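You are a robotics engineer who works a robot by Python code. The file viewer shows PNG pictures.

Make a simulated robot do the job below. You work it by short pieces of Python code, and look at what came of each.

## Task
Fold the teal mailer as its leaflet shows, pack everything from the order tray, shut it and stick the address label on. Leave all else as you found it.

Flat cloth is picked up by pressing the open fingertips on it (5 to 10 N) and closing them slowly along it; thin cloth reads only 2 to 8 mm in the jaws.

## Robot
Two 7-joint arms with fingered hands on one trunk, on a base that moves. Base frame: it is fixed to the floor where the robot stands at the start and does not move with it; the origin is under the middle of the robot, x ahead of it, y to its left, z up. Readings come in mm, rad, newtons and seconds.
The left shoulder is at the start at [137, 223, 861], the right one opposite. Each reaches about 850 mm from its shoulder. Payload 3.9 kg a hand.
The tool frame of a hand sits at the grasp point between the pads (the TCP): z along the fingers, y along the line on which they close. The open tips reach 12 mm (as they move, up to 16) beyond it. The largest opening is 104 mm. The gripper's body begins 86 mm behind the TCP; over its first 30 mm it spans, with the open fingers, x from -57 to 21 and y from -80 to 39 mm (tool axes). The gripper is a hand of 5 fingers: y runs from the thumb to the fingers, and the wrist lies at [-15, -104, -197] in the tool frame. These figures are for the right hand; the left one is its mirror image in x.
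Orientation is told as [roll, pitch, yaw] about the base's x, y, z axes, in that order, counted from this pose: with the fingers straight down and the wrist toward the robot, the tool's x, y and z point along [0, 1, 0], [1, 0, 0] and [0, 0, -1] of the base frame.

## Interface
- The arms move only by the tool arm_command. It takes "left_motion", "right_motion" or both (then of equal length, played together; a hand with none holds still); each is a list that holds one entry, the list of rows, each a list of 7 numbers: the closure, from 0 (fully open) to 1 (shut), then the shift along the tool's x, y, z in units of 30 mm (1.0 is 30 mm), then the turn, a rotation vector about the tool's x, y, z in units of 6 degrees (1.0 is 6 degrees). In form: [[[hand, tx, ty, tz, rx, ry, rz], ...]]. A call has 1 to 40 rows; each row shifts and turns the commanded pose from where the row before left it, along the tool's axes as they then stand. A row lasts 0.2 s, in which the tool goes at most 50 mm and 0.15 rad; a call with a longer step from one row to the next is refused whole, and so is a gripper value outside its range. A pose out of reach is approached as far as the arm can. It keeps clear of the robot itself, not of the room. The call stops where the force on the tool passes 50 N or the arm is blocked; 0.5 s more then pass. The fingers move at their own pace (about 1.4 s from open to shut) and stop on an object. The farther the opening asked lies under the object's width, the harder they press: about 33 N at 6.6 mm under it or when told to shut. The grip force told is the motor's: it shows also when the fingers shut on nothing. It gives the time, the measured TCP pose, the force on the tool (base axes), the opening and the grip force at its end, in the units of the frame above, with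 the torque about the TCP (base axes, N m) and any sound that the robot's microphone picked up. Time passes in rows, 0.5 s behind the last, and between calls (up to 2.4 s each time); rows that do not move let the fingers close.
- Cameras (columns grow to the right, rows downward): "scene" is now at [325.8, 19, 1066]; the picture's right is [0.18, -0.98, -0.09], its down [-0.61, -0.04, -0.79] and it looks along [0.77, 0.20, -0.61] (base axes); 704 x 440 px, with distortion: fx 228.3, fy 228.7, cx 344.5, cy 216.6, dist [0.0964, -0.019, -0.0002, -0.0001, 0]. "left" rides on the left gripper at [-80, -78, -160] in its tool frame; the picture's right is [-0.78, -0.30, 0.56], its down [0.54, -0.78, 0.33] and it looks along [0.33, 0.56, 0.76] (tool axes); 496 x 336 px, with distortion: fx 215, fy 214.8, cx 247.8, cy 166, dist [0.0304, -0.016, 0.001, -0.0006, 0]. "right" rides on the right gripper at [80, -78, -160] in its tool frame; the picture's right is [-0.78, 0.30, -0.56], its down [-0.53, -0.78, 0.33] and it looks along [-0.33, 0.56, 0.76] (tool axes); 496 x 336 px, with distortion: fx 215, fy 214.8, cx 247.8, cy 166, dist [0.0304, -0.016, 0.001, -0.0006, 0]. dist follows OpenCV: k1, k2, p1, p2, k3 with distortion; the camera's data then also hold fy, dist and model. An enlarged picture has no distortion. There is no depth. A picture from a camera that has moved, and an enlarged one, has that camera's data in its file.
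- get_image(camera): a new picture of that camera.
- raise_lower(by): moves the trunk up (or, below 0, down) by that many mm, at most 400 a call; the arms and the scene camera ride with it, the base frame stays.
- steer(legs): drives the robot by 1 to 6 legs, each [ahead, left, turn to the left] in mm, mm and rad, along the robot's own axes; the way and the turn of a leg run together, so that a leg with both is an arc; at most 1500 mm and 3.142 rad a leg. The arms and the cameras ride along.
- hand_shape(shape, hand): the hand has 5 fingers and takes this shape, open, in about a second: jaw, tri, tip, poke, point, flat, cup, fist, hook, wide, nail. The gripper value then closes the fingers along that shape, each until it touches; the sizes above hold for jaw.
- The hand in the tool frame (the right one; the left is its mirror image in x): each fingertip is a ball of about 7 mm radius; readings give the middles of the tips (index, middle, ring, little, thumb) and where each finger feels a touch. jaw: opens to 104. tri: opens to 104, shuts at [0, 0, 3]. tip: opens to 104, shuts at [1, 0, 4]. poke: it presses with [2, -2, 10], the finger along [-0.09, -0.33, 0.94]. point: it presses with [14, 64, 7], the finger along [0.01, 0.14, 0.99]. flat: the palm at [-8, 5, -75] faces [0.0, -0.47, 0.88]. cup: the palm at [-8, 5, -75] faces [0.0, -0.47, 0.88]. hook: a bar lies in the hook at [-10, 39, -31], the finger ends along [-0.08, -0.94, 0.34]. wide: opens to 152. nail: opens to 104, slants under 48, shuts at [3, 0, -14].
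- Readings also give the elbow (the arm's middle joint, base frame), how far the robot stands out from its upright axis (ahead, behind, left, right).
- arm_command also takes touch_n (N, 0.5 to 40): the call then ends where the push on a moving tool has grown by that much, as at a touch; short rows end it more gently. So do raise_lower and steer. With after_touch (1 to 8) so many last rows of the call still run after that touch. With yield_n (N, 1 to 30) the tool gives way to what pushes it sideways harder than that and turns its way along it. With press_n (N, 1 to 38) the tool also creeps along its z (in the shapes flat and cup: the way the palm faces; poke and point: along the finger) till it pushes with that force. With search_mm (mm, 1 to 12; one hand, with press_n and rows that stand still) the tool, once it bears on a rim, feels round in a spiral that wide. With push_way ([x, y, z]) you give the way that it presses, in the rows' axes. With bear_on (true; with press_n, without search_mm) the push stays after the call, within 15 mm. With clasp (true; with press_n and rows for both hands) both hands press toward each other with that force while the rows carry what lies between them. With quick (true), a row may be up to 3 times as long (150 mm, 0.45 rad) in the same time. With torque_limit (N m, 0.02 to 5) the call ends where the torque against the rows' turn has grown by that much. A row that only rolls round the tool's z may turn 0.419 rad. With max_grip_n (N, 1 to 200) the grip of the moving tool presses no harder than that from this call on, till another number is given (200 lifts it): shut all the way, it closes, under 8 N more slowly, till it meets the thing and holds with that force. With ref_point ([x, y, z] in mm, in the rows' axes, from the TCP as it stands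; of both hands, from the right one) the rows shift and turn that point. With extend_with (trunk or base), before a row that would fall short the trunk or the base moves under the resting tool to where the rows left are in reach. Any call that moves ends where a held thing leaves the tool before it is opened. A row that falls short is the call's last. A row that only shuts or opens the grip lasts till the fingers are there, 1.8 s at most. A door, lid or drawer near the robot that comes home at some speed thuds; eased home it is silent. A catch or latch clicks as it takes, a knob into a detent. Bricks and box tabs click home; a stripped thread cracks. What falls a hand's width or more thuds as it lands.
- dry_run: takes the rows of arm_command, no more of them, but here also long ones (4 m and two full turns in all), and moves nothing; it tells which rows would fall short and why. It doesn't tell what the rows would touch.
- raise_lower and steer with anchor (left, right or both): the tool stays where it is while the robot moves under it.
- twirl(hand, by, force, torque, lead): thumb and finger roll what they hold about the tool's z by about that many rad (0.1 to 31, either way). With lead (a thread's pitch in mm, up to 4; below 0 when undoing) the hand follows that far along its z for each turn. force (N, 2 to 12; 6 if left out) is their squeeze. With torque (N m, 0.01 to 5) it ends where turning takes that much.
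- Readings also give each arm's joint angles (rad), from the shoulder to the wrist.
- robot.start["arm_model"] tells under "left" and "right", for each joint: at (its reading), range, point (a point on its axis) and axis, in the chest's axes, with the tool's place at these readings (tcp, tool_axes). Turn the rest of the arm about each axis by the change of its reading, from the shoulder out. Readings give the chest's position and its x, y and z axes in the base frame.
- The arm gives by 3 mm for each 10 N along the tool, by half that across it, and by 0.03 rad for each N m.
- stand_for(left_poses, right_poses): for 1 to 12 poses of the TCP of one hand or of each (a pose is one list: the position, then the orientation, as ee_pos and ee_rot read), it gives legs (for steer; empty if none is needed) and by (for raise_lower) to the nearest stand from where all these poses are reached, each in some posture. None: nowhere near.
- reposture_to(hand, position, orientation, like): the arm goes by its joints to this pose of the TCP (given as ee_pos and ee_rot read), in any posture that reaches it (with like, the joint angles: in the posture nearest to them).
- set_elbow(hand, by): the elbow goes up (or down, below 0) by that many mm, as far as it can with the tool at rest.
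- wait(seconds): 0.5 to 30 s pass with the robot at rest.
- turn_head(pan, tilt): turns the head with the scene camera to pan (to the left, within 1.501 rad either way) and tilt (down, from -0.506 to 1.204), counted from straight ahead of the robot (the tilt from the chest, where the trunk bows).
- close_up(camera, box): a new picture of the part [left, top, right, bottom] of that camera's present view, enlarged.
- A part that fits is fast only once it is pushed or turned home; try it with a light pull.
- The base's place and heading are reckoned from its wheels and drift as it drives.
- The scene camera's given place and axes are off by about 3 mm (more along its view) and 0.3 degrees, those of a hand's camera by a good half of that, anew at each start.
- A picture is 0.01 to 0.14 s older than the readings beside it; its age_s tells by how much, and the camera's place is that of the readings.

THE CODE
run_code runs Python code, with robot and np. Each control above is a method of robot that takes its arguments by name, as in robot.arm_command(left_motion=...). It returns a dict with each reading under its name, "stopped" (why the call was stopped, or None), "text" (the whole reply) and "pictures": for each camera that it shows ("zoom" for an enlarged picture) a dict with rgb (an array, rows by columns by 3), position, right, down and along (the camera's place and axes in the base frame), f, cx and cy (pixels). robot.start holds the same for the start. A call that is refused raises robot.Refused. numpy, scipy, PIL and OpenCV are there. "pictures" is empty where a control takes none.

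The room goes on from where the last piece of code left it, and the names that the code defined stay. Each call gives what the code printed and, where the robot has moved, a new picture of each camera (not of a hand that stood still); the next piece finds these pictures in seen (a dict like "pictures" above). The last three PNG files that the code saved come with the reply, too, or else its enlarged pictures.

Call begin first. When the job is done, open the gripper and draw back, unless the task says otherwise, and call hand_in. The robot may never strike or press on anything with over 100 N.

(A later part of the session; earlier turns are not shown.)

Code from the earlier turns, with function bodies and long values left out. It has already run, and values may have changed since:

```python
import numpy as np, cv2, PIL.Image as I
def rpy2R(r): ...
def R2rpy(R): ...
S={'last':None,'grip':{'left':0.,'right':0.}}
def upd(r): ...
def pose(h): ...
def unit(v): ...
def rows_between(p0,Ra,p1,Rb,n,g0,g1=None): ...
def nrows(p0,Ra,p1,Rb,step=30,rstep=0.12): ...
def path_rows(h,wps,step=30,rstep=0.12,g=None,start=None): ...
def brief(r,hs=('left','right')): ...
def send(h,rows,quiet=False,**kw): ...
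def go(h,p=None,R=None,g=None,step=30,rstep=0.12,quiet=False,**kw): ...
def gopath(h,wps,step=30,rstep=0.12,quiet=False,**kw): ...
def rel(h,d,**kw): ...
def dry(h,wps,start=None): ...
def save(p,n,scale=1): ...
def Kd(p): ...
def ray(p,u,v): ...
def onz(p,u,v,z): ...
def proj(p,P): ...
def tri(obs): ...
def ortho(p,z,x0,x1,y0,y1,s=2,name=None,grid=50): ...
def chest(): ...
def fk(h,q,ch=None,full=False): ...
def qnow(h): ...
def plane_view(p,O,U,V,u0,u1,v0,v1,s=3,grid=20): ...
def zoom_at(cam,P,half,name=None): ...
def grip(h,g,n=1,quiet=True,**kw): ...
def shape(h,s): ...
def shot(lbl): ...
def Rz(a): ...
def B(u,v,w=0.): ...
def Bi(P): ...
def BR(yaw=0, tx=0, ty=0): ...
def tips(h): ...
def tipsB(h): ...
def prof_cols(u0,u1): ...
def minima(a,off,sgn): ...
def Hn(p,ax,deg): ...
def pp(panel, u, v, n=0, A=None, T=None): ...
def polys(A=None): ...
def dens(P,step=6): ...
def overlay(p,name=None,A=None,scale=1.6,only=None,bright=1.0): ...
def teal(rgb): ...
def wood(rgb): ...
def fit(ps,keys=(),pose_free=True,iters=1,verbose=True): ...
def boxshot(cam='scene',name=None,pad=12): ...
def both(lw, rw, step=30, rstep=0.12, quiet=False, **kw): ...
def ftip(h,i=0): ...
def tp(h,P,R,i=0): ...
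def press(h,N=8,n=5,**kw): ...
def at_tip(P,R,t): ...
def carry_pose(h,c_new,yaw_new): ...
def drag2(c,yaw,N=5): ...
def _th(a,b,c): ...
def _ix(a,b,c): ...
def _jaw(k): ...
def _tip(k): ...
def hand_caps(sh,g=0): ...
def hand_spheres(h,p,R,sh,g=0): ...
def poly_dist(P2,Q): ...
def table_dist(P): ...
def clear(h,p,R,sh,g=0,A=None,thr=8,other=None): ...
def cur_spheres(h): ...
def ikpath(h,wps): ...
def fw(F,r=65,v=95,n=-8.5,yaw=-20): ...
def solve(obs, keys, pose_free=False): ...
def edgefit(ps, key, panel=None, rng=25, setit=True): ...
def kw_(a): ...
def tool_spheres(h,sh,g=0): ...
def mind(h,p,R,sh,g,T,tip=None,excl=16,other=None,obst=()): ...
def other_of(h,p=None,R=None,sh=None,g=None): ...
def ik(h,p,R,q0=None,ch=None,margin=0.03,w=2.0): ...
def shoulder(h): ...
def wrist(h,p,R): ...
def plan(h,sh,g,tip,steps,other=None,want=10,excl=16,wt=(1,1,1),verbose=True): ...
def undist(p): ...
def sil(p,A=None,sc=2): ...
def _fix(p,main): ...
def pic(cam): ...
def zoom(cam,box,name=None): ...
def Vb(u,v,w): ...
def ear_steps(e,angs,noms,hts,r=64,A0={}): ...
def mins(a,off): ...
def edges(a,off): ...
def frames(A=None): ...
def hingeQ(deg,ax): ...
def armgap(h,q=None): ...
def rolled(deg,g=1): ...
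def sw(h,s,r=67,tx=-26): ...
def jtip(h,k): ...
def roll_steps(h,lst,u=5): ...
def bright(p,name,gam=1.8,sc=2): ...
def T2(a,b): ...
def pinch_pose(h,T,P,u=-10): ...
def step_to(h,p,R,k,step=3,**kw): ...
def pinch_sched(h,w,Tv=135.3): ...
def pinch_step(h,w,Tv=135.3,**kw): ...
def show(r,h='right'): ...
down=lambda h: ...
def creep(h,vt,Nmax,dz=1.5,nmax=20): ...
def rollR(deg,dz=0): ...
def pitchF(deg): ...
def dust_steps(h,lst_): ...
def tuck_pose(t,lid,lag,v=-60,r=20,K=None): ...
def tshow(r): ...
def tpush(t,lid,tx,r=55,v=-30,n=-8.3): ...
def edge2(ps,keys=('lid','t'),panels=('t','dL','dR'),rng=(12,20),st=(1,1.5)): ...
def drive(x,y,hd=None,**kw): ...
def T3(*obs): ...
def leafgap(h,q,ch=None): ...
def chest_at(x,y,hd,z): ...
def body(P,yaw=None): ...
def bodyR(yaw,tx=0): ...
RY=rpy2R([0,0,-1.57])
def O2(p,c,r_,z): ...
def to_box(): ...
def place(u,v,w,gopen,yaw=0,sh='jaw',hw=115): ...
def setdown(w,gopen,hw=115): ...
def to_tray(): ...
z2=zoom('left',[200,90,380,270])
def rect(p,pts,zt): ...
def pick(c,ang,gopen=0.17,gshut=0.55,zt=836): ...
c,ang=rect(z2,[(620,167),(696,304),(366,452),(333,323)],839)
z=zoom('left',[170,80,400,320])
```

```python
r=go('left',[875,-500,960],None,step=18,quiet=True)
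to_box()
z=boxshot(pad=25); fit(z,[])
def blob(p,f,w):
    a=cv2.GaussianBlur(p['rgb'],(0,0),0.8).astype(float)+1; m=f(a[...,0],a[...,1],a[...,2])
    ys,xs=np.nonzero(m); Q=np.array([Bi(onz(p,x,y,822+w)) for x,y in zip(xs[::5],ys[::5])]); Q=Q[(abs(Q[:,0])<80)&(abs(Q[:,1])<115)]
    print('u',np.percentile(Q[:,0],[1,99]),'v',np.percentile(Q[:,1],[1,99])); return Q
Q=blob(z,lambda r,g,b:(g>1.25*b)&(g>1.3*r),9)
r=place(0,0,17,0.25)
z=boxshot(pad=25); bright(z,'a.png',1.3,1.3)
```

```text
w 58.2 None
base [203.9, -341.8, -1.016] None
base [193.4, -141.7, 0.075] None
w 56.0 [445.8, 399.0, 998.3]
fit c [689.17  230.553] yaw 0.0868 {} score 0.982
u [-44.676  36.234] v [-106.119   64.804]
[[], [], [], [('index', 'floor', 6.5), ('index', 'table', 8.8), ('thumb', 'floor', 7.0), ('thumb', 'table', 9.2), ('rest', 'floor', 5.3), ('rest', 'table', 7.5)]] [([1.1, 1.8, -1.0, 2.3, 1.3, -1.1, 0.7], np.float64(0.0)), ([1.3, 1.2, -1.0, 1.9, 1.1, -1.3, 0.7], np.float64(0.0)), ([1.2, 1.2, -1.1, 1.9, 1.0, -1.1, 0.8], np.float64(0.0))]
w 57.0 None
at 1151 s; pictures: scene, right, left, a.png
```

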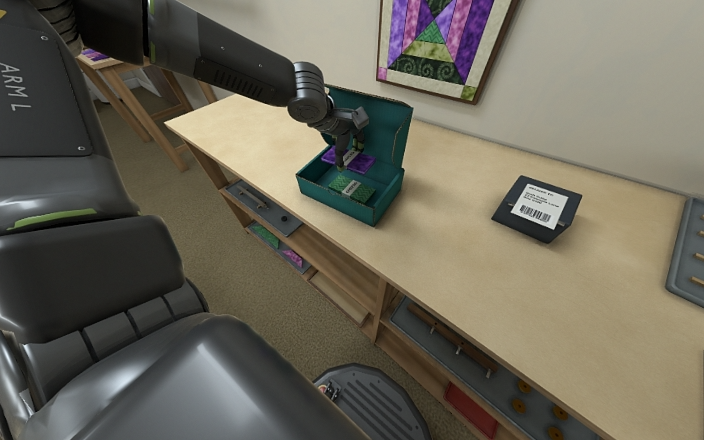

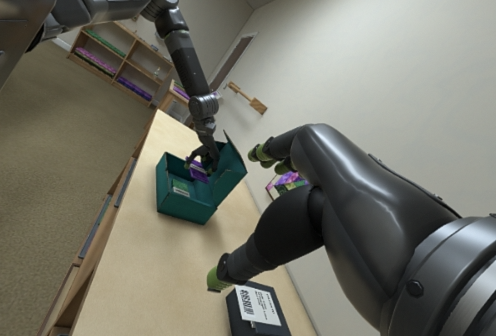

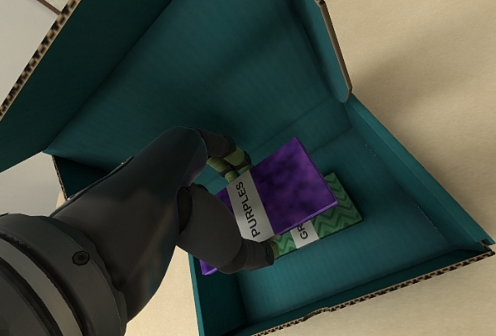

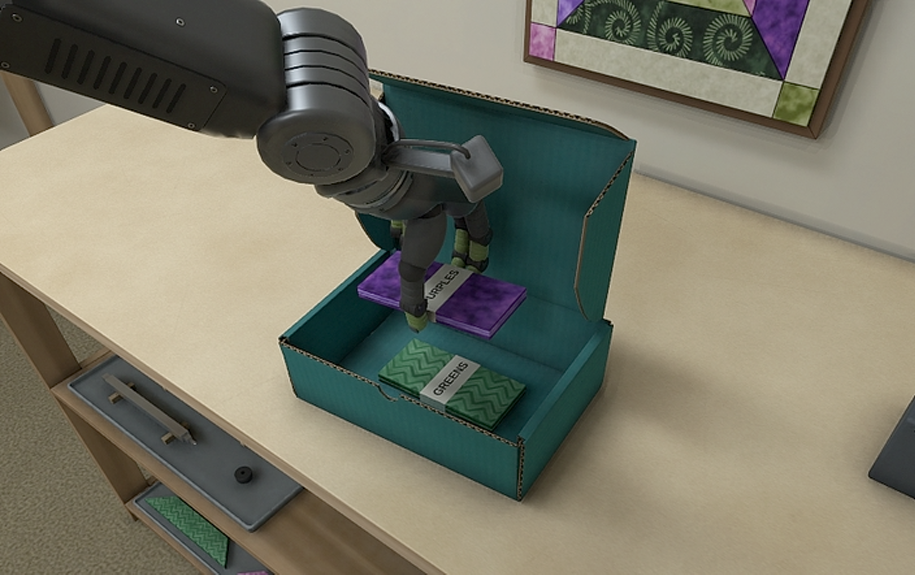

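```python
print(Bi(pose('left')[0]))
r=go('left',B(2,0,100),BR(0),quiet=True)
r=setdown(19,0.25)
z=boxshot(pad=25); bright(z,'b.png',1.3,1.3)
to_tray()
r=go('left',[890,-560,960],RY,step=20,quiet=True); print(leafgap('left',qnow('left')))
r=go('left',[890,-640,945],RY,step=12,quiet=True); print(leafgap('left',qnow('left')))
z2=zoom('left',[200,90,380,270]); bright(z2,'a.png',1.5,2)
```

```text
[  1.355   0.231 112.5  ]
down [ 2.3 -0.2 24.6] [1.1, 0.8, 0.3] stopped in row 6 (left hand): the force on the tool changed by as much as was asked; the commanded pose now lies on the row's line, as far along as the tool got
76.4 []
base [201.3, -334.5, 0.065] None
base [203.8, -428.8, -1.049] None
[786.0, -409.1, 1000.1] [586.6, -87.3, 1202.4]
(132.25887273153145, array([ 716.184, -222.561, 1096.14 ]))
(88.32547969341314, array([ 733.005, -295.053, 1060.095]))
at 1176 s; pictures: scene, right, left, b.png, a.png
```

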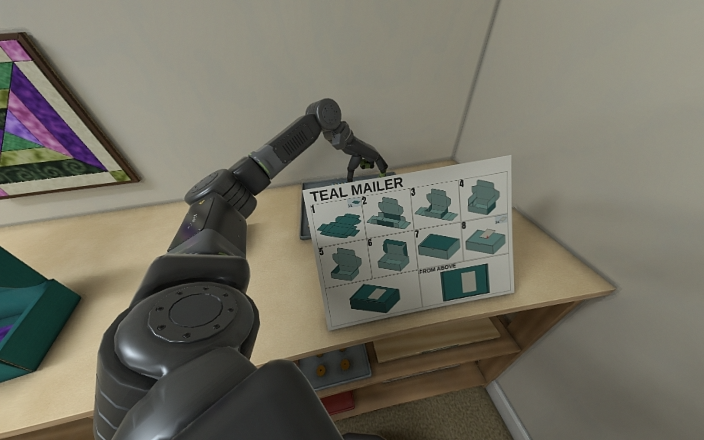

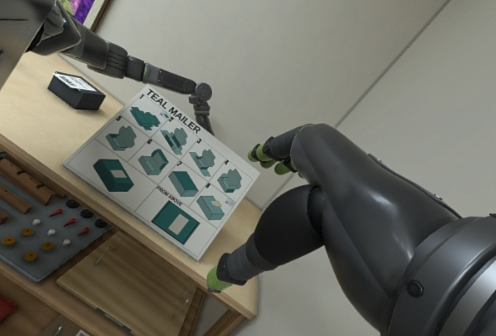

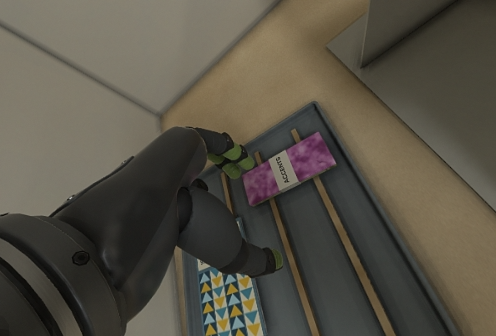

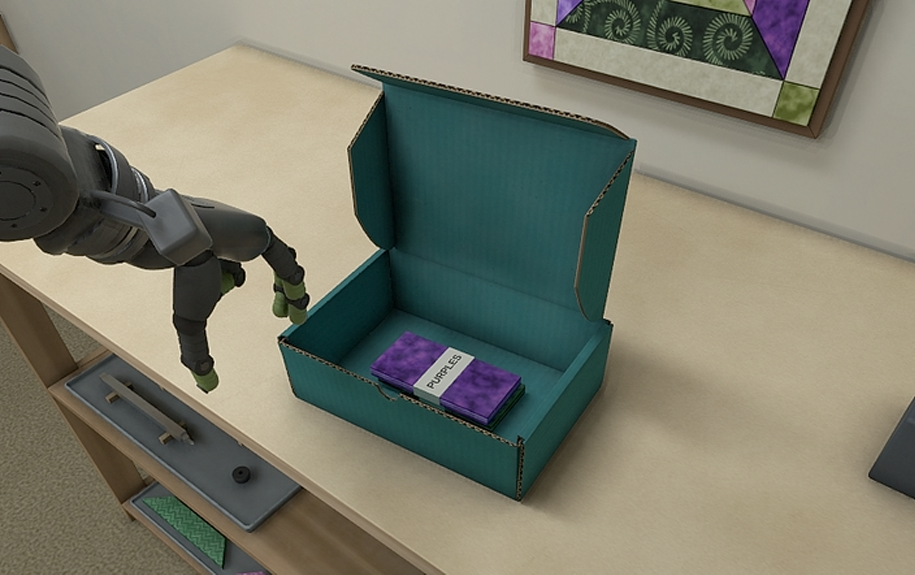

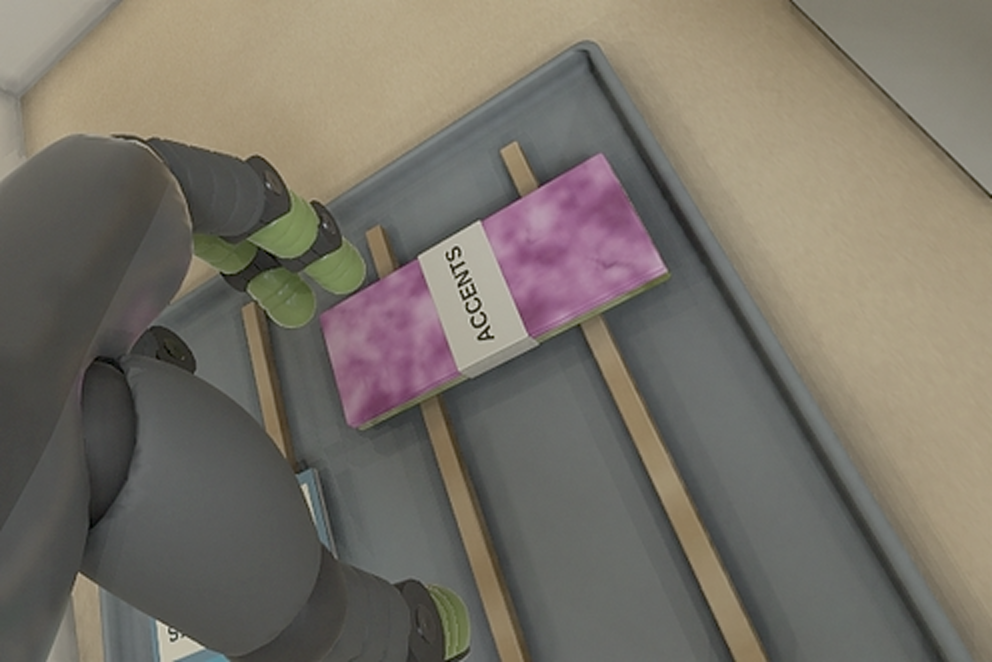

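```python
c,ang=rect(z2,[(602,152),(664,262),(349,420),(321,315)],840)
R=rpy2R([0,0,-np.pi/2+ang])
r=go('left',[c[0],c[1]+25,920],R,step=10,quiet=True); g_=leafgap('left',qnow('left')); print(g_)
print(leafgap('left',ik('left',np.array([c[0],c[1],836]),R)[0]))
if g_[0]>45:
    r=pick(c,ang,gopen=0.25,gshut=0.65,zt=836.5)
z=zoom('left',[170,80,400,320]); bright(z,'a.png',1.4,1.5)
```

```text
[[ 809.6 -733.4  840. ]
 [ 813.4 -682.5  840. ]
 [ 946.2 -693.7  840. ]
 [ 942.3 -743.9  840. ]] centre [ 877.875 -713.375  840.   ] len 133.19266120924237 wid 50.69640026668555 ang -0.08155130898335441
(63.57773206043292, array([ 734.54 , -340.052, 1042.111]))
(51.02781797154243, array([ 726.017, -364.264, 1010.66 ]))
gap (53.05314690153308, array([ 730.241, -362.084, 1024.742]))
[878.8, -713.1, 835.9] None None
47.3 12.2 [[-9.2, 24.7, 3.9], [7.9, 25.2, 4.4], None, None, [0.7, -27.3, 2.9]]
47.3 [[-8.8, 25.2, 3.8], [7.8, 25.0, 4.4], None, None, [0.6, -28.0, 2.8]] None
at 1185 s; pictures: scene, left, a.png
```

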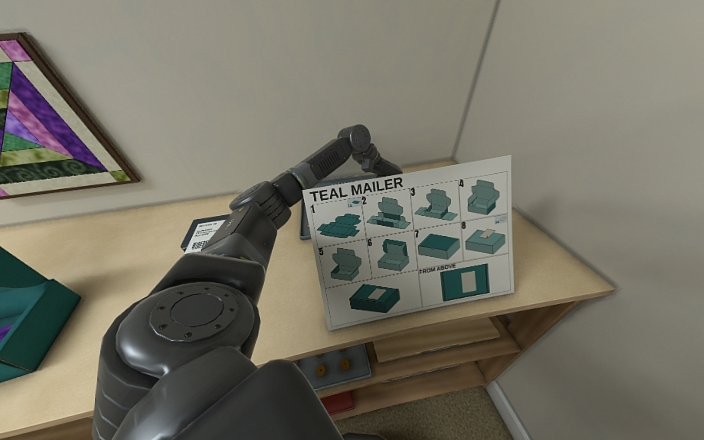

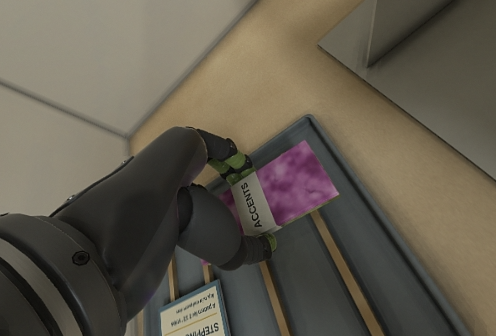

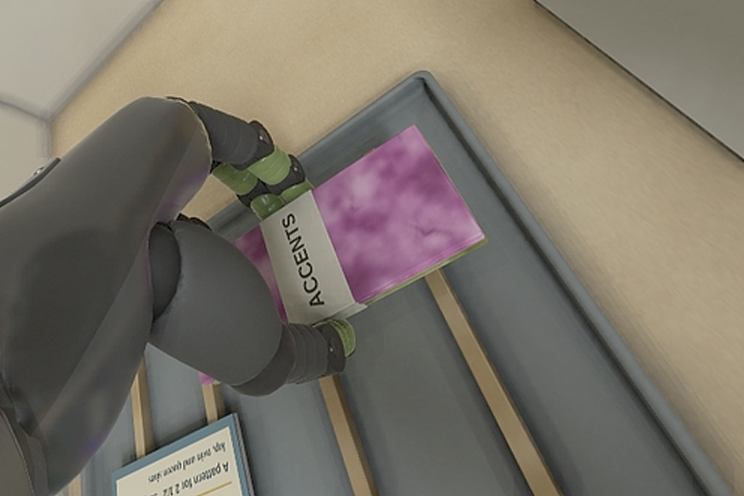

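```python
r=gopath('left',[([880,-660,930],None),([875,-500,960],None)],step=18,quiet=True)
to_box()
z=boxshot(pad=25); fit(z,[])
Q=blob(z,lambda r,g,b:(b>1.5*g)&(r>1.15*g),20)
r=place(2,0,30,0.3)
z=boxshot(pad=25); bright(z,'a.png',1.3,1.3)
```

```text
w 47.5 None
base [202.9, -343.5, -1.047] None
base [199.0, -150.7, 0.038] None
w 47.0 [446.6, 395.5, 1000.0]
fit c [688.57  230.974] yaw 0.0818 {} score 0.976
u [-36.826  31.604] v [-65.032  67.907]
[[], [], [], []] [([1.1, 1.8, -1.0, 2.3, 1.3, -1.0, 0.7], np.float64(0.1)), ([1.3, 1.2, -1.0, 1.9, 1.1, -1.3, 0.7], np.float64(0.0)), ([1.2, 1.2, -1.1, 1.9, 1.0, -1.1, 0.8], np.float64(0.0))]
w 47.3 None
at 1204 s; pictures: scene, right, left, a.png
```

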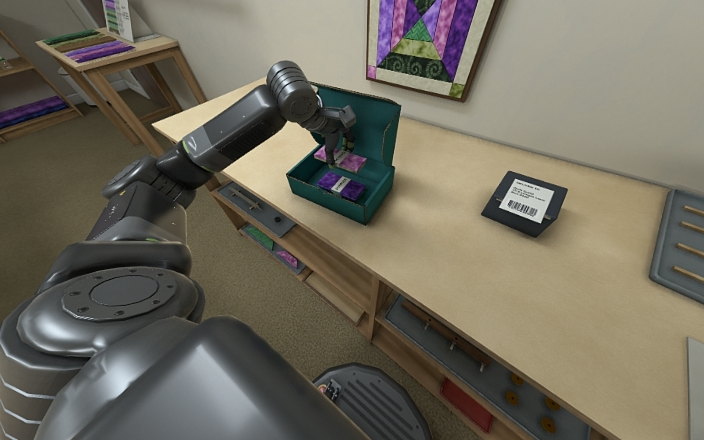

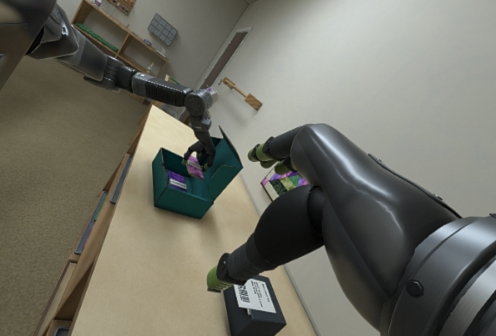

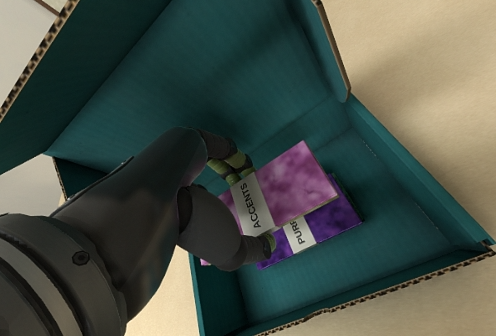

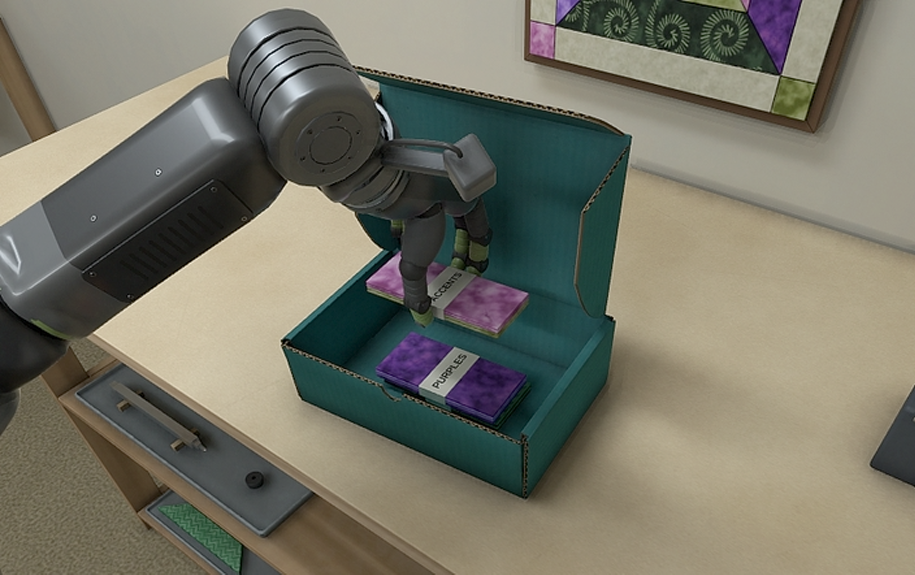

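```python
print(S['last']['left_elbow'],armgap('left'))
r=upd(robot.set_elbow(hand='left',by=120)); print(r['left_elbow'],r['left_joint angles'])
r=go('left',B(0.5,0,100),BR(0),quiet=True)
r=setdown(33,0.35)
z=boxshot(pad=25); bright(z,'b.png',1.3,1.3)
shape('left','wide'); print(S['last']['left_fingertips'])
to_tray()
r=go('left',[980,-500,980],rpy2R([0,0,-1.2]),step=20,quiet=True); print(leafgap('left',qnow('left')))
z1=zoom('left',[170,70,370,270]); bright(z1,'a.png',1.5,2)
```

```text
[338.5, 371.6, 1024.3] ([436, 563, 209], array([ 334.,  374., 1023.]))
[322.6, 386.4, 1143.8] [1.955, 1.272, -1.866, 1.916, 1.199, -1.045, 0.801]
down [ 0.2  1.  36.6] [0.0, 0.1, -0.6] stopped in row 7 (left hand): the force on the tool changed by as much as was asked; the commanded pose now lies on the row's line, as far along as the tool got
67.0 []
[[-6.2, 81.2, -14.5], [10.9, 79.4, -11.0], [28.6, 78.4, -13.5], [46.1, 71.3, -29.9], [1.2, -81.8, -13.9]]
base [197.3, -338.5, 0.041] None
base [206.7, -422.6, -1.026] None
[788.9, -396.5, 1001.3] [622.4, -90.7, 1061.7]
(166.11326276100766, array([ 720.862, -215.632, 1118.259]))
at 1231 s; pictures: scene, right, left, b.png, a.png
```

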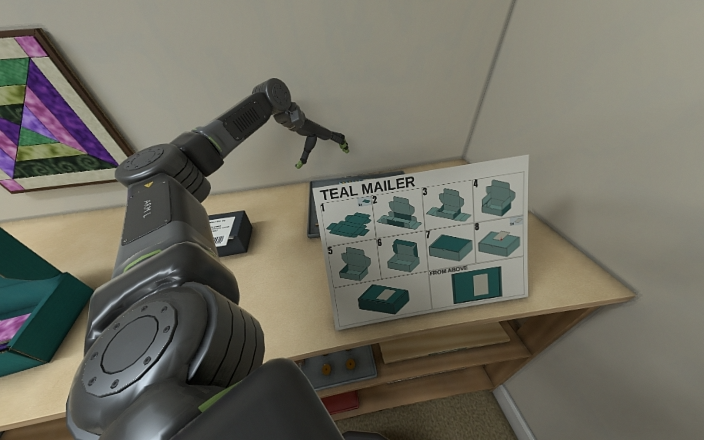

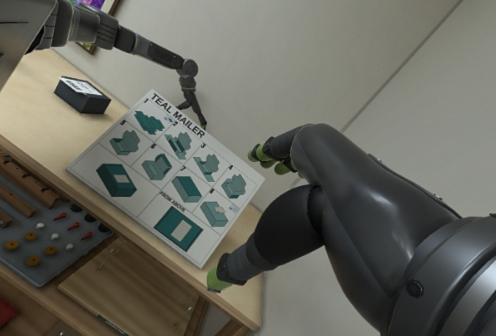

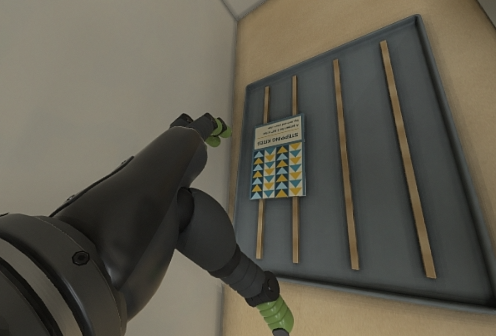

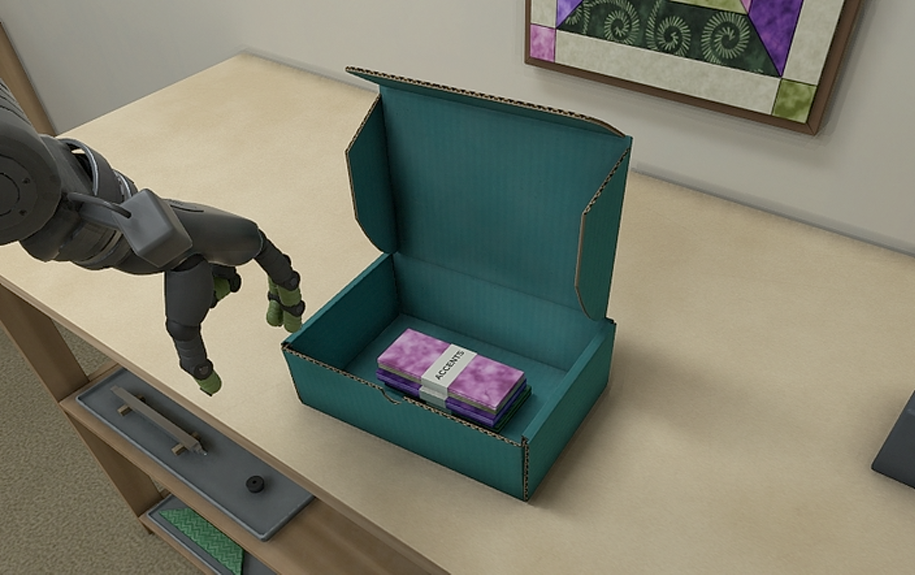

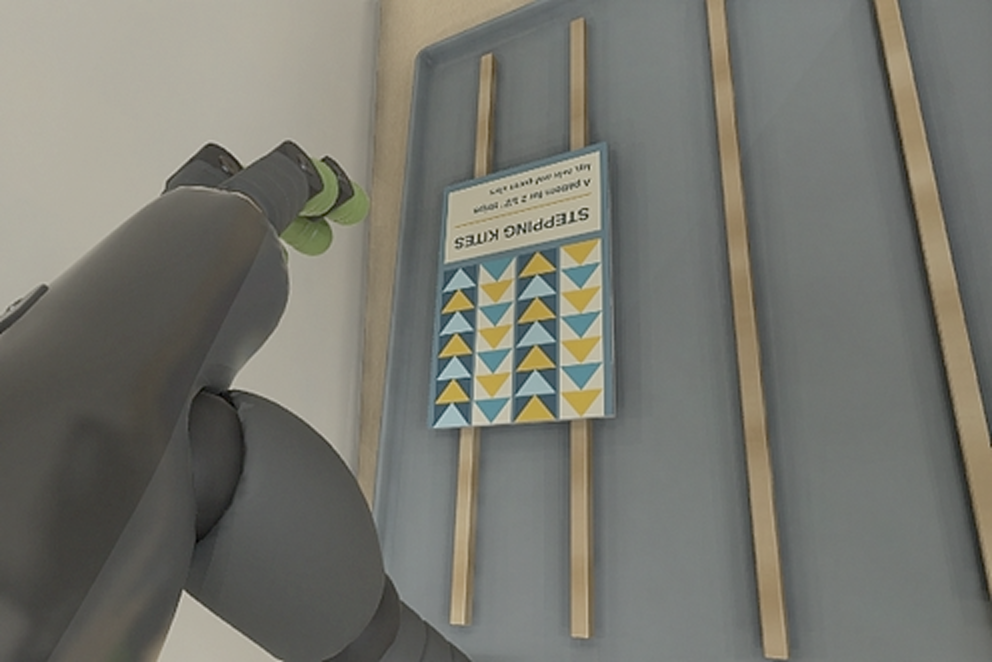

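```python
r=grip('left',0.2,3); print(r['left_fingertips'],r['left_width'])
r=go('left',[960,-560,905],rpy2R([0,0,-0.6]),step=15,quiet=True); print(leafgap('left',qnow('left')),r['left_joint angles'])
p=pic('left'); q=proj(p,[[960,-550,830],[1110,-550,830],[960,-700,830],[1110,-700,830]]); print(q)
z2=zoom('left',[max(0,q[:,0].min()-10),max(0,q[:,1].min()-10),q[:,0].max()+10,q[:,1].max()+10]); bright(z2,'a.png',1.5,2)
```

```text
[[-6.3, 67.7, -2.5], [10.8, 67.7, -2.0], [26.3, 68.6, -6.2], [43.2, 65.5, -25.0], [-1.2, -68.2, -3.2]] 123.4
(107.3600486043405, array([ 724.076, -225.053, 1114.805])) [1.717, 1.428, -1.665, 1.508, 1.22, -0.977, 0.621]
[[282.639 225.057]
 [209.513 176.713]
 [342.345 112.387]
 [253.65   96.055]]
at 1234 s; pictures: scene, left, a.png
```

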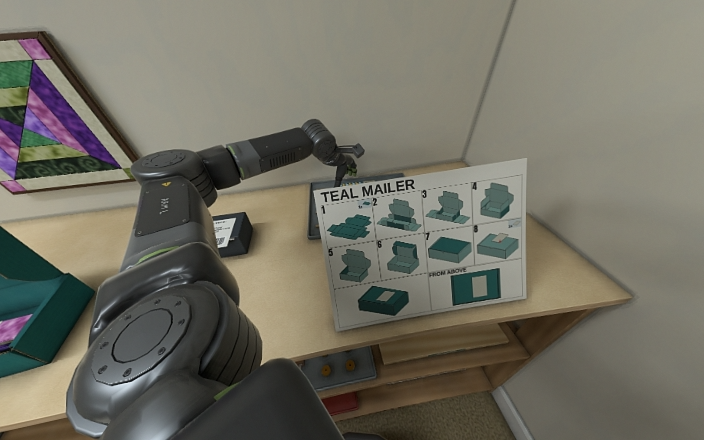

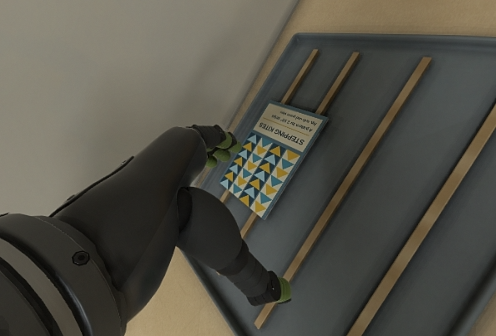

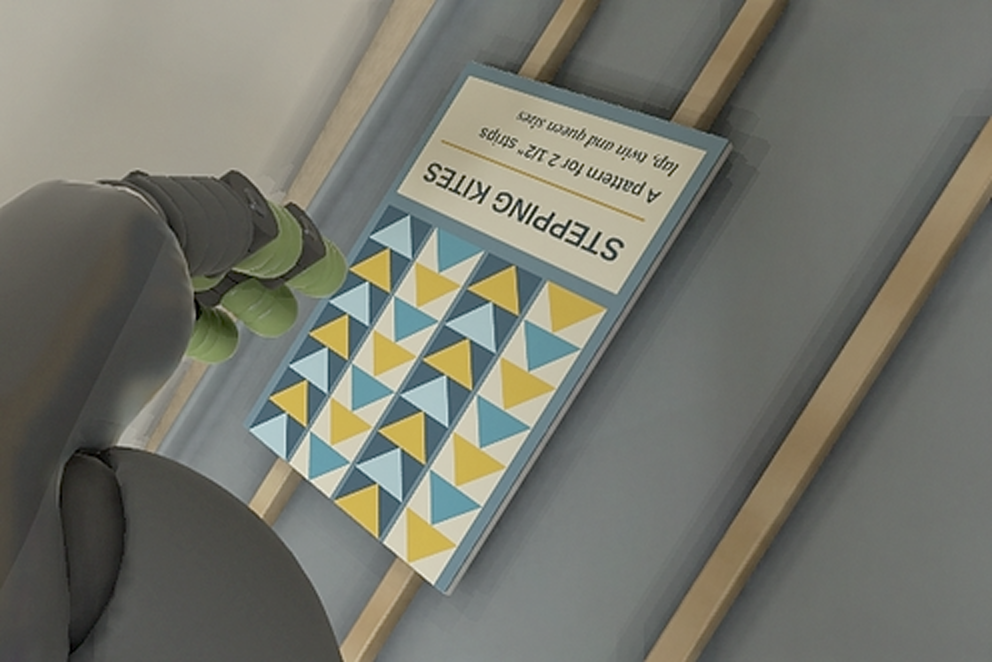

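```python
CC=[T3((z1,605,142),(z2,728,140)),T3((z1,614,415),(z2,444,593)),T3((z1,428,428),(z2,244,424)),T3((z1,445,187),(z2,473,61))]
for c_ in CC: print(c_)
for zt in (834,837): rect(z2,[(728,140),(444,593),(244,424),(473,61)],zt); rect(z1,[(605,142),(614,415),(428,428),(445,187)],zt)
print('rim back',O2(z1,400,250,830),O2(z2,360,120,830),O2(z1,386,400,830),'wall',O2(z1,372,250,820),O2(z2,330,110,820),O2(z1,360,450,820))
print('bottom edge',O2(z2,734,147,837),O2(z2,450,596,837))
```

```text
(array([ 970.4, -687.1,  838.1]), array([0.9, 0.9]))
(array([ 981.4, -544.4,  838.4]), array([0.6, 0.6]))
(array([1079.9, -553. ,  837.7]), array([0.8, 0.8]))
(array([1067.8, -696.4,  837.2]), array([1.1, 1.1]))
[[ 971.7 -688.3  834. ]
 [ 983.4 -543.5  834. ]
 [1082.8 -552.2  834. ]
 [1069.7 -697.1  834. ]] centre [1026.9   -620.275  834.   ] len 99.08709552711694 wid 145.37978710948784 ang -0.08842132362310848
[[ 972.4 -691.2  834. ]
 [ 983.4 -546.   834. ]
 [1083.2 -554.8  834. ]
 [1070.8 -700.2  834. ]] centre [1027.45 -623.05  834.  ] len 99.49884421439273 wid 145.77029875801182 ang -0.08956798590583992
[[ 970.1 -686.9  837. ]
 [ 981.6 -543.9  837. ]
 [1079.7 -552.6  837. ]
 [1066.8 -695.6  837. ]] centre [1024.55 -619.75  837.  ] len 97.7877804227093 wid 143.5194760302587 ang -0.08908596016044663
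[[ 971.5 -688.9  837. ]
 [ 982.4 -545.1  837. ]
 [1081.2 -553.8  837. ]
 [1069.  -697.8  837. ]] centre [1026.025 -621.4    837.   ] len 98.54370857644837 wid 144.36278086820016 ang -0.08941959200321571
rim back [1106.1 -670.1  830. ] [1109.5 -668.2  830. ] [1114.1 -576.3  830. ] wall [1135.8 -683.9  820. ] [1138.8 -672.7  820. ] [1139.5 -553.2  820. ]
bottom edge [ 967.6 -685.4  837. ] [ 979.6 -544.2  837. ]
at 1234 s; pictures: none, as the robot has not moved
```

```python
Rc=rpy2R([0,0,-0.089]); Cc=np.array([1025,-620.3,837.])+Rc@[-3,0,0]
r=grip('left',0.24,3); print(r['left_fingertips'],r['left_width'])
r=go('left',Cc+[-15,30,60],Rc,step=12,quiet=True); print(leafgap('left',qnow('left')))
r=go('left',Cc+[0,0,35],Rc,step=8,touch_n=3,quiet=True); print(leafgap('left',qnow('left')),r['left_ee_pos'],r['stopped'])
r=go('left',Cc,Rc,step=5,touch_n=3,quiet=True); print(leafgap('left',qnow('left')),r['left_ee_pos'],r['stopped'],r.get('left_touch')); print(np.round(tips('left'),1))
z=zoom('left',[170,70,400,320]); bright(z,'a.png',1.4,1.5)
```

```text
[[-6.1, 64.8, 0.6], [10.9, 65.0, 0.5], [27.2, 64.9, -2.9], [42.9, 63.6, -23.3], [-0.2, -64.4, -0.6]] 113.6
(83.50852335321878, array([ 742.785, -313.051, 1119.015]))
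(64.7670025163957, array([ 744.698, -353.64 , 1110.184])) [1025.8, -622.7, 870.2] None
(60.05726155467923, array([ 744.531, -358.751, 1097.765])) [1021.5, -622.8, 839.2] None None
[[1084.5 -634.6  838.9]
 [1087.2 -617.4  838.5]
 [1088.5 -601.2  842. ]
 [1086.  -585.4  861.9]
 [ 956.6 -617.4  840.7]]
at 1242 s; pictures: scene, left, a.png
```

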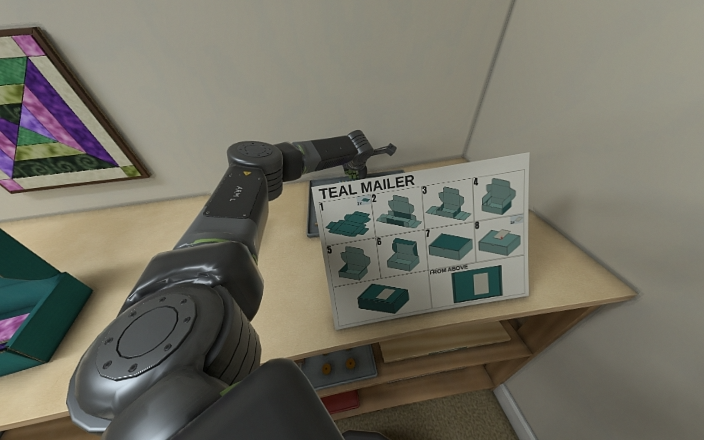

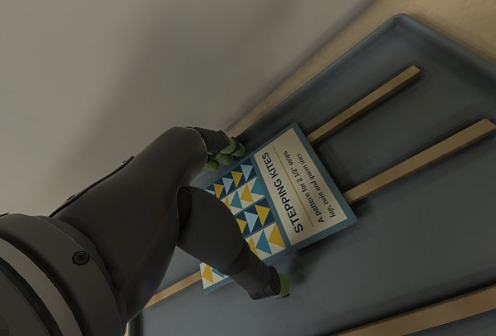

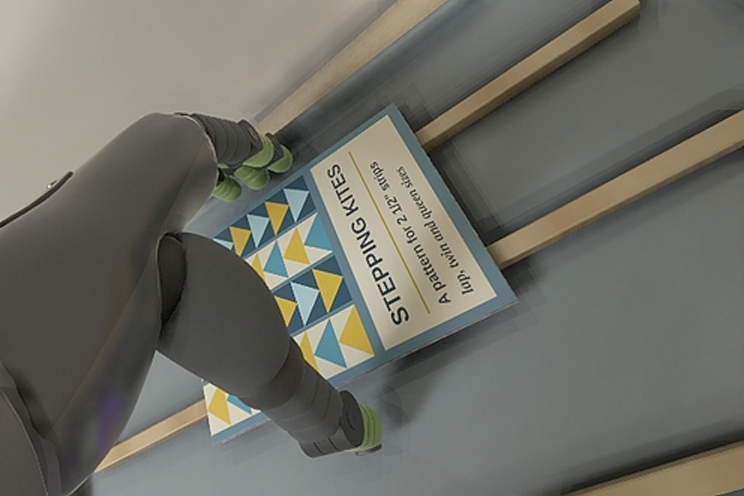

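```python
r=rel('left',[3,0,-2.7],step=2,quiet=True); print(r['left_ee_pos'],r['left_contact_force'],r.get('left_touch'))
r=grip('left',0.5,5,max_grip_n=10); print(r['left_width'],r['left_grasp_force'],r.get('left_touch'),r['left_contact_force']); print(np.round(tips('left'),1))
r=rel('left',[-3,0,25],step=5,quiet=True); print(r['left_width'],r.get('left_touch'),r['stopped'])
z=zoom('left',[170,70,400,320]); bright(z,'a.png',1.4,1.5)
```

```text
[1025.7, -624.5, 835.1] [-0.7, -0.4, 0.9] None
89.1 10.2 [[-7.0, 45.3, -0.8], [9.8, 51.5, 11.1], [26.2, 46.1, 0.2], None, [-0.9, -54.2, -0.1]] [0.4, -0.5, 3.2]
[[1075.8 -635.   833. ]
 [1078.3 -618.1  832.7]
 [1079.8 -602.1  837.4]
 [1073.3 -587.7  850.5]
 [ 966.1 -621.1  834.8]]
89.0 [[-6.9, 45.6, -1.9], [10.8, 47.0, -0.2], [27.0, 46.0, -0.4], None, [-0.9, -54.0, -0.3]] None
at 1247 s; pictures: scene, left, a.png
```

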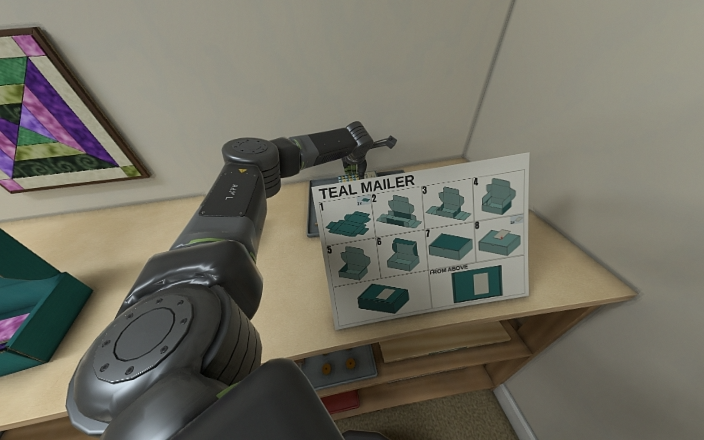

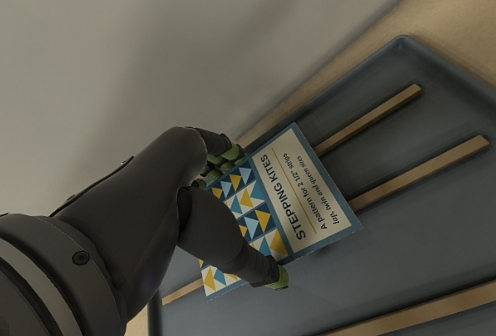

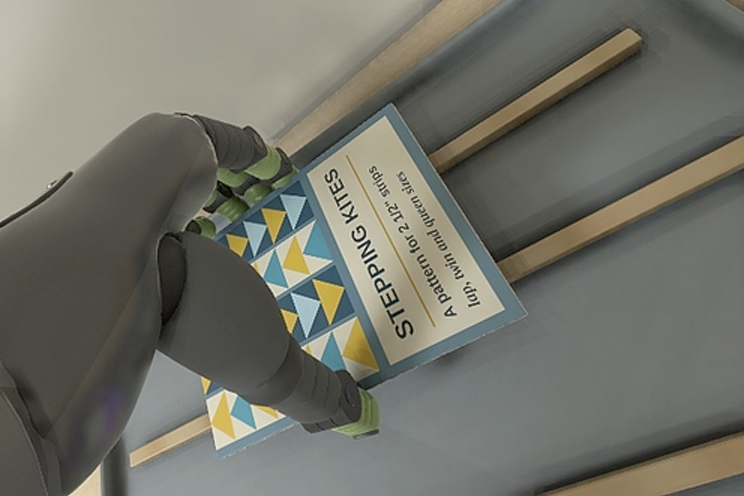

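```python
r=gopath('left',[([1005,-590,920],None),([930,-490,980],rpy2R([0,0,-0.9]))],step=14,rstep=0.08,quiet=True); print(r['left_width'],r['stopped'])
bright(undist(pic('left')),'b.png',1.4,1.8)
to_box()
z=boxshot(pad=25); fit(z,[])
Q=blob(z,lambda r,g,b:(b>1.15*g)&(r>1.3*g)&(r>b),32)
print(S['last'].get('left_touch'))
r=place(3,-2,36,0.0)
z=boxshot(pad=25); bright(z,'a.png',1.3,1.3); print(r['left_elbow'],r.get('left_touch'))
```

```text
96.4 None
w 96.3 None
base [203.9, -341.6, -1.024] None
base [193.6, -146.5, 0.077] None
w 87.2 [441.6, 394.1, 1000.5]
fit c [685.957 232.887] yaw 0.0836 {} score 0.903
u [-27.13   25.402] v [-63.411  66.871]
[[-5.0, 45.6, -1.7], [9.9, 46.3, -2.0], [27.3, 45.5, -2.7], [43.1, 46.0, -8.6], [0.0, -53.9, 0.6]]
[[], [], [('rest', 'K', 9.5)], [('rest', 'K', 8.3)]] [([2.0, 1.7, -1.7, 2.3, 1.3, -1.2, 0.6], np.float64(0.0)), ([1.9, 1.2, -1.7, 1.9, 1.2, -1.1, 0.8], np.float64(0.0)), ([1.7, 1.2, -1.8, 1.9, 1.1, -1.0, 0.8], np.float64(0.0))]
w 76.7 stopped in row 19 (left hand): the held thing left the tool; the commanded pose is now the measured one
[321.9, 391.5, 1125.1] None
at 1267 s; pictures: scene, right, left, b.png, a.png
```

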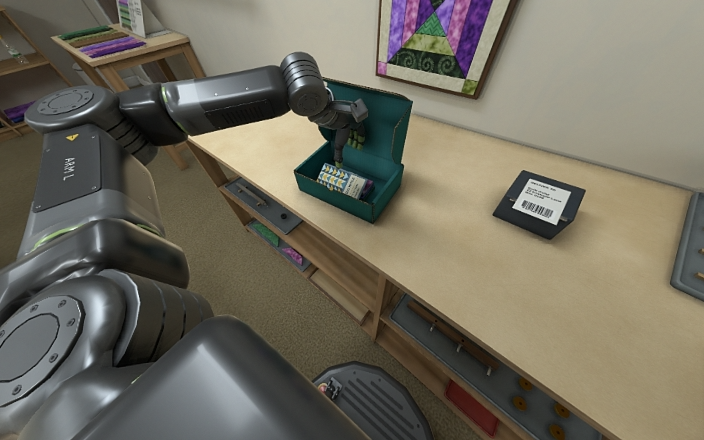

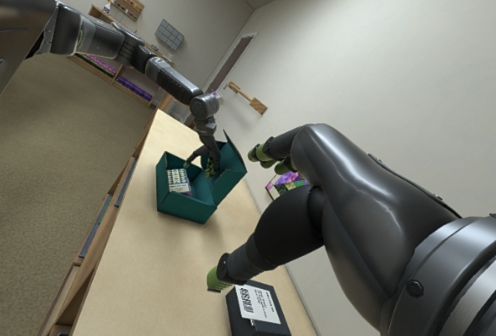

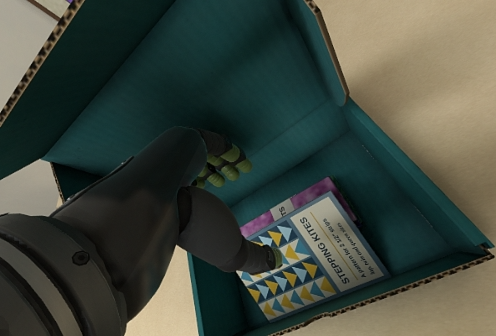

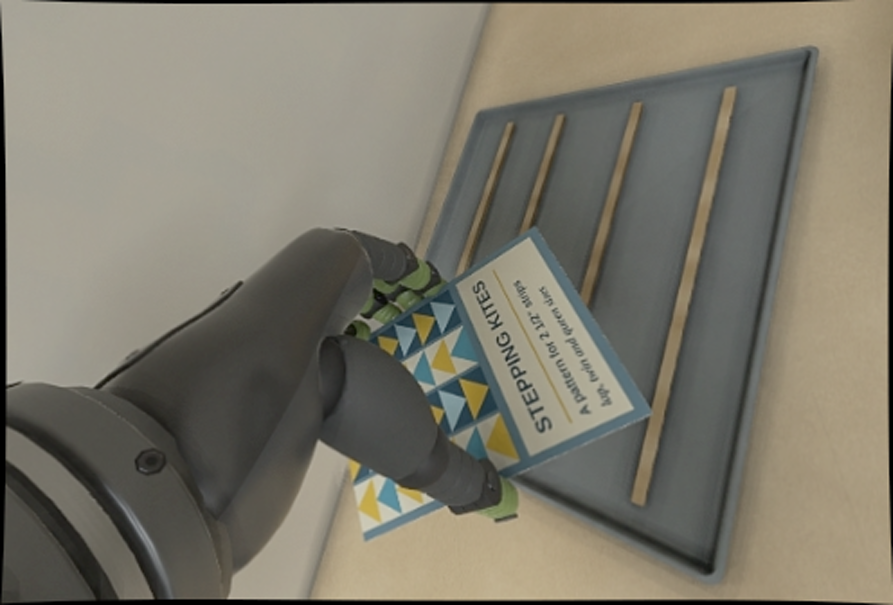

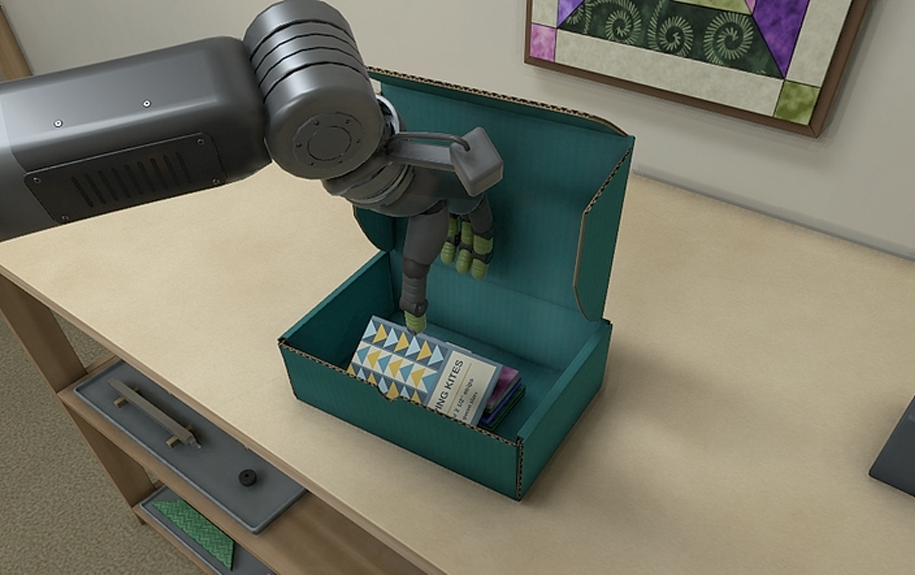

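```python
print([l for l in r['text'].split('\n') if 'heard' in l], Bi(pose('left')[0]))
z1=zoom('left',[215,150,420,336])
r=go('left',B(-120,150,150),BR(-25),step=20,quiet=True)
z2=zoom_at('left',B(-20,0,30),130)
zs=zoom_at('scene',B(-10,0,40),130)
bright(z1,'a.png',1.5,2); bright(z2,'b.png',1.5,2); bright(zs,'c.png',1.5,2)
```

```text
[] [  4.254  -2.45  114.2  ]
at 1267 s; pictures: scene, a.png, b.png, c.png
```

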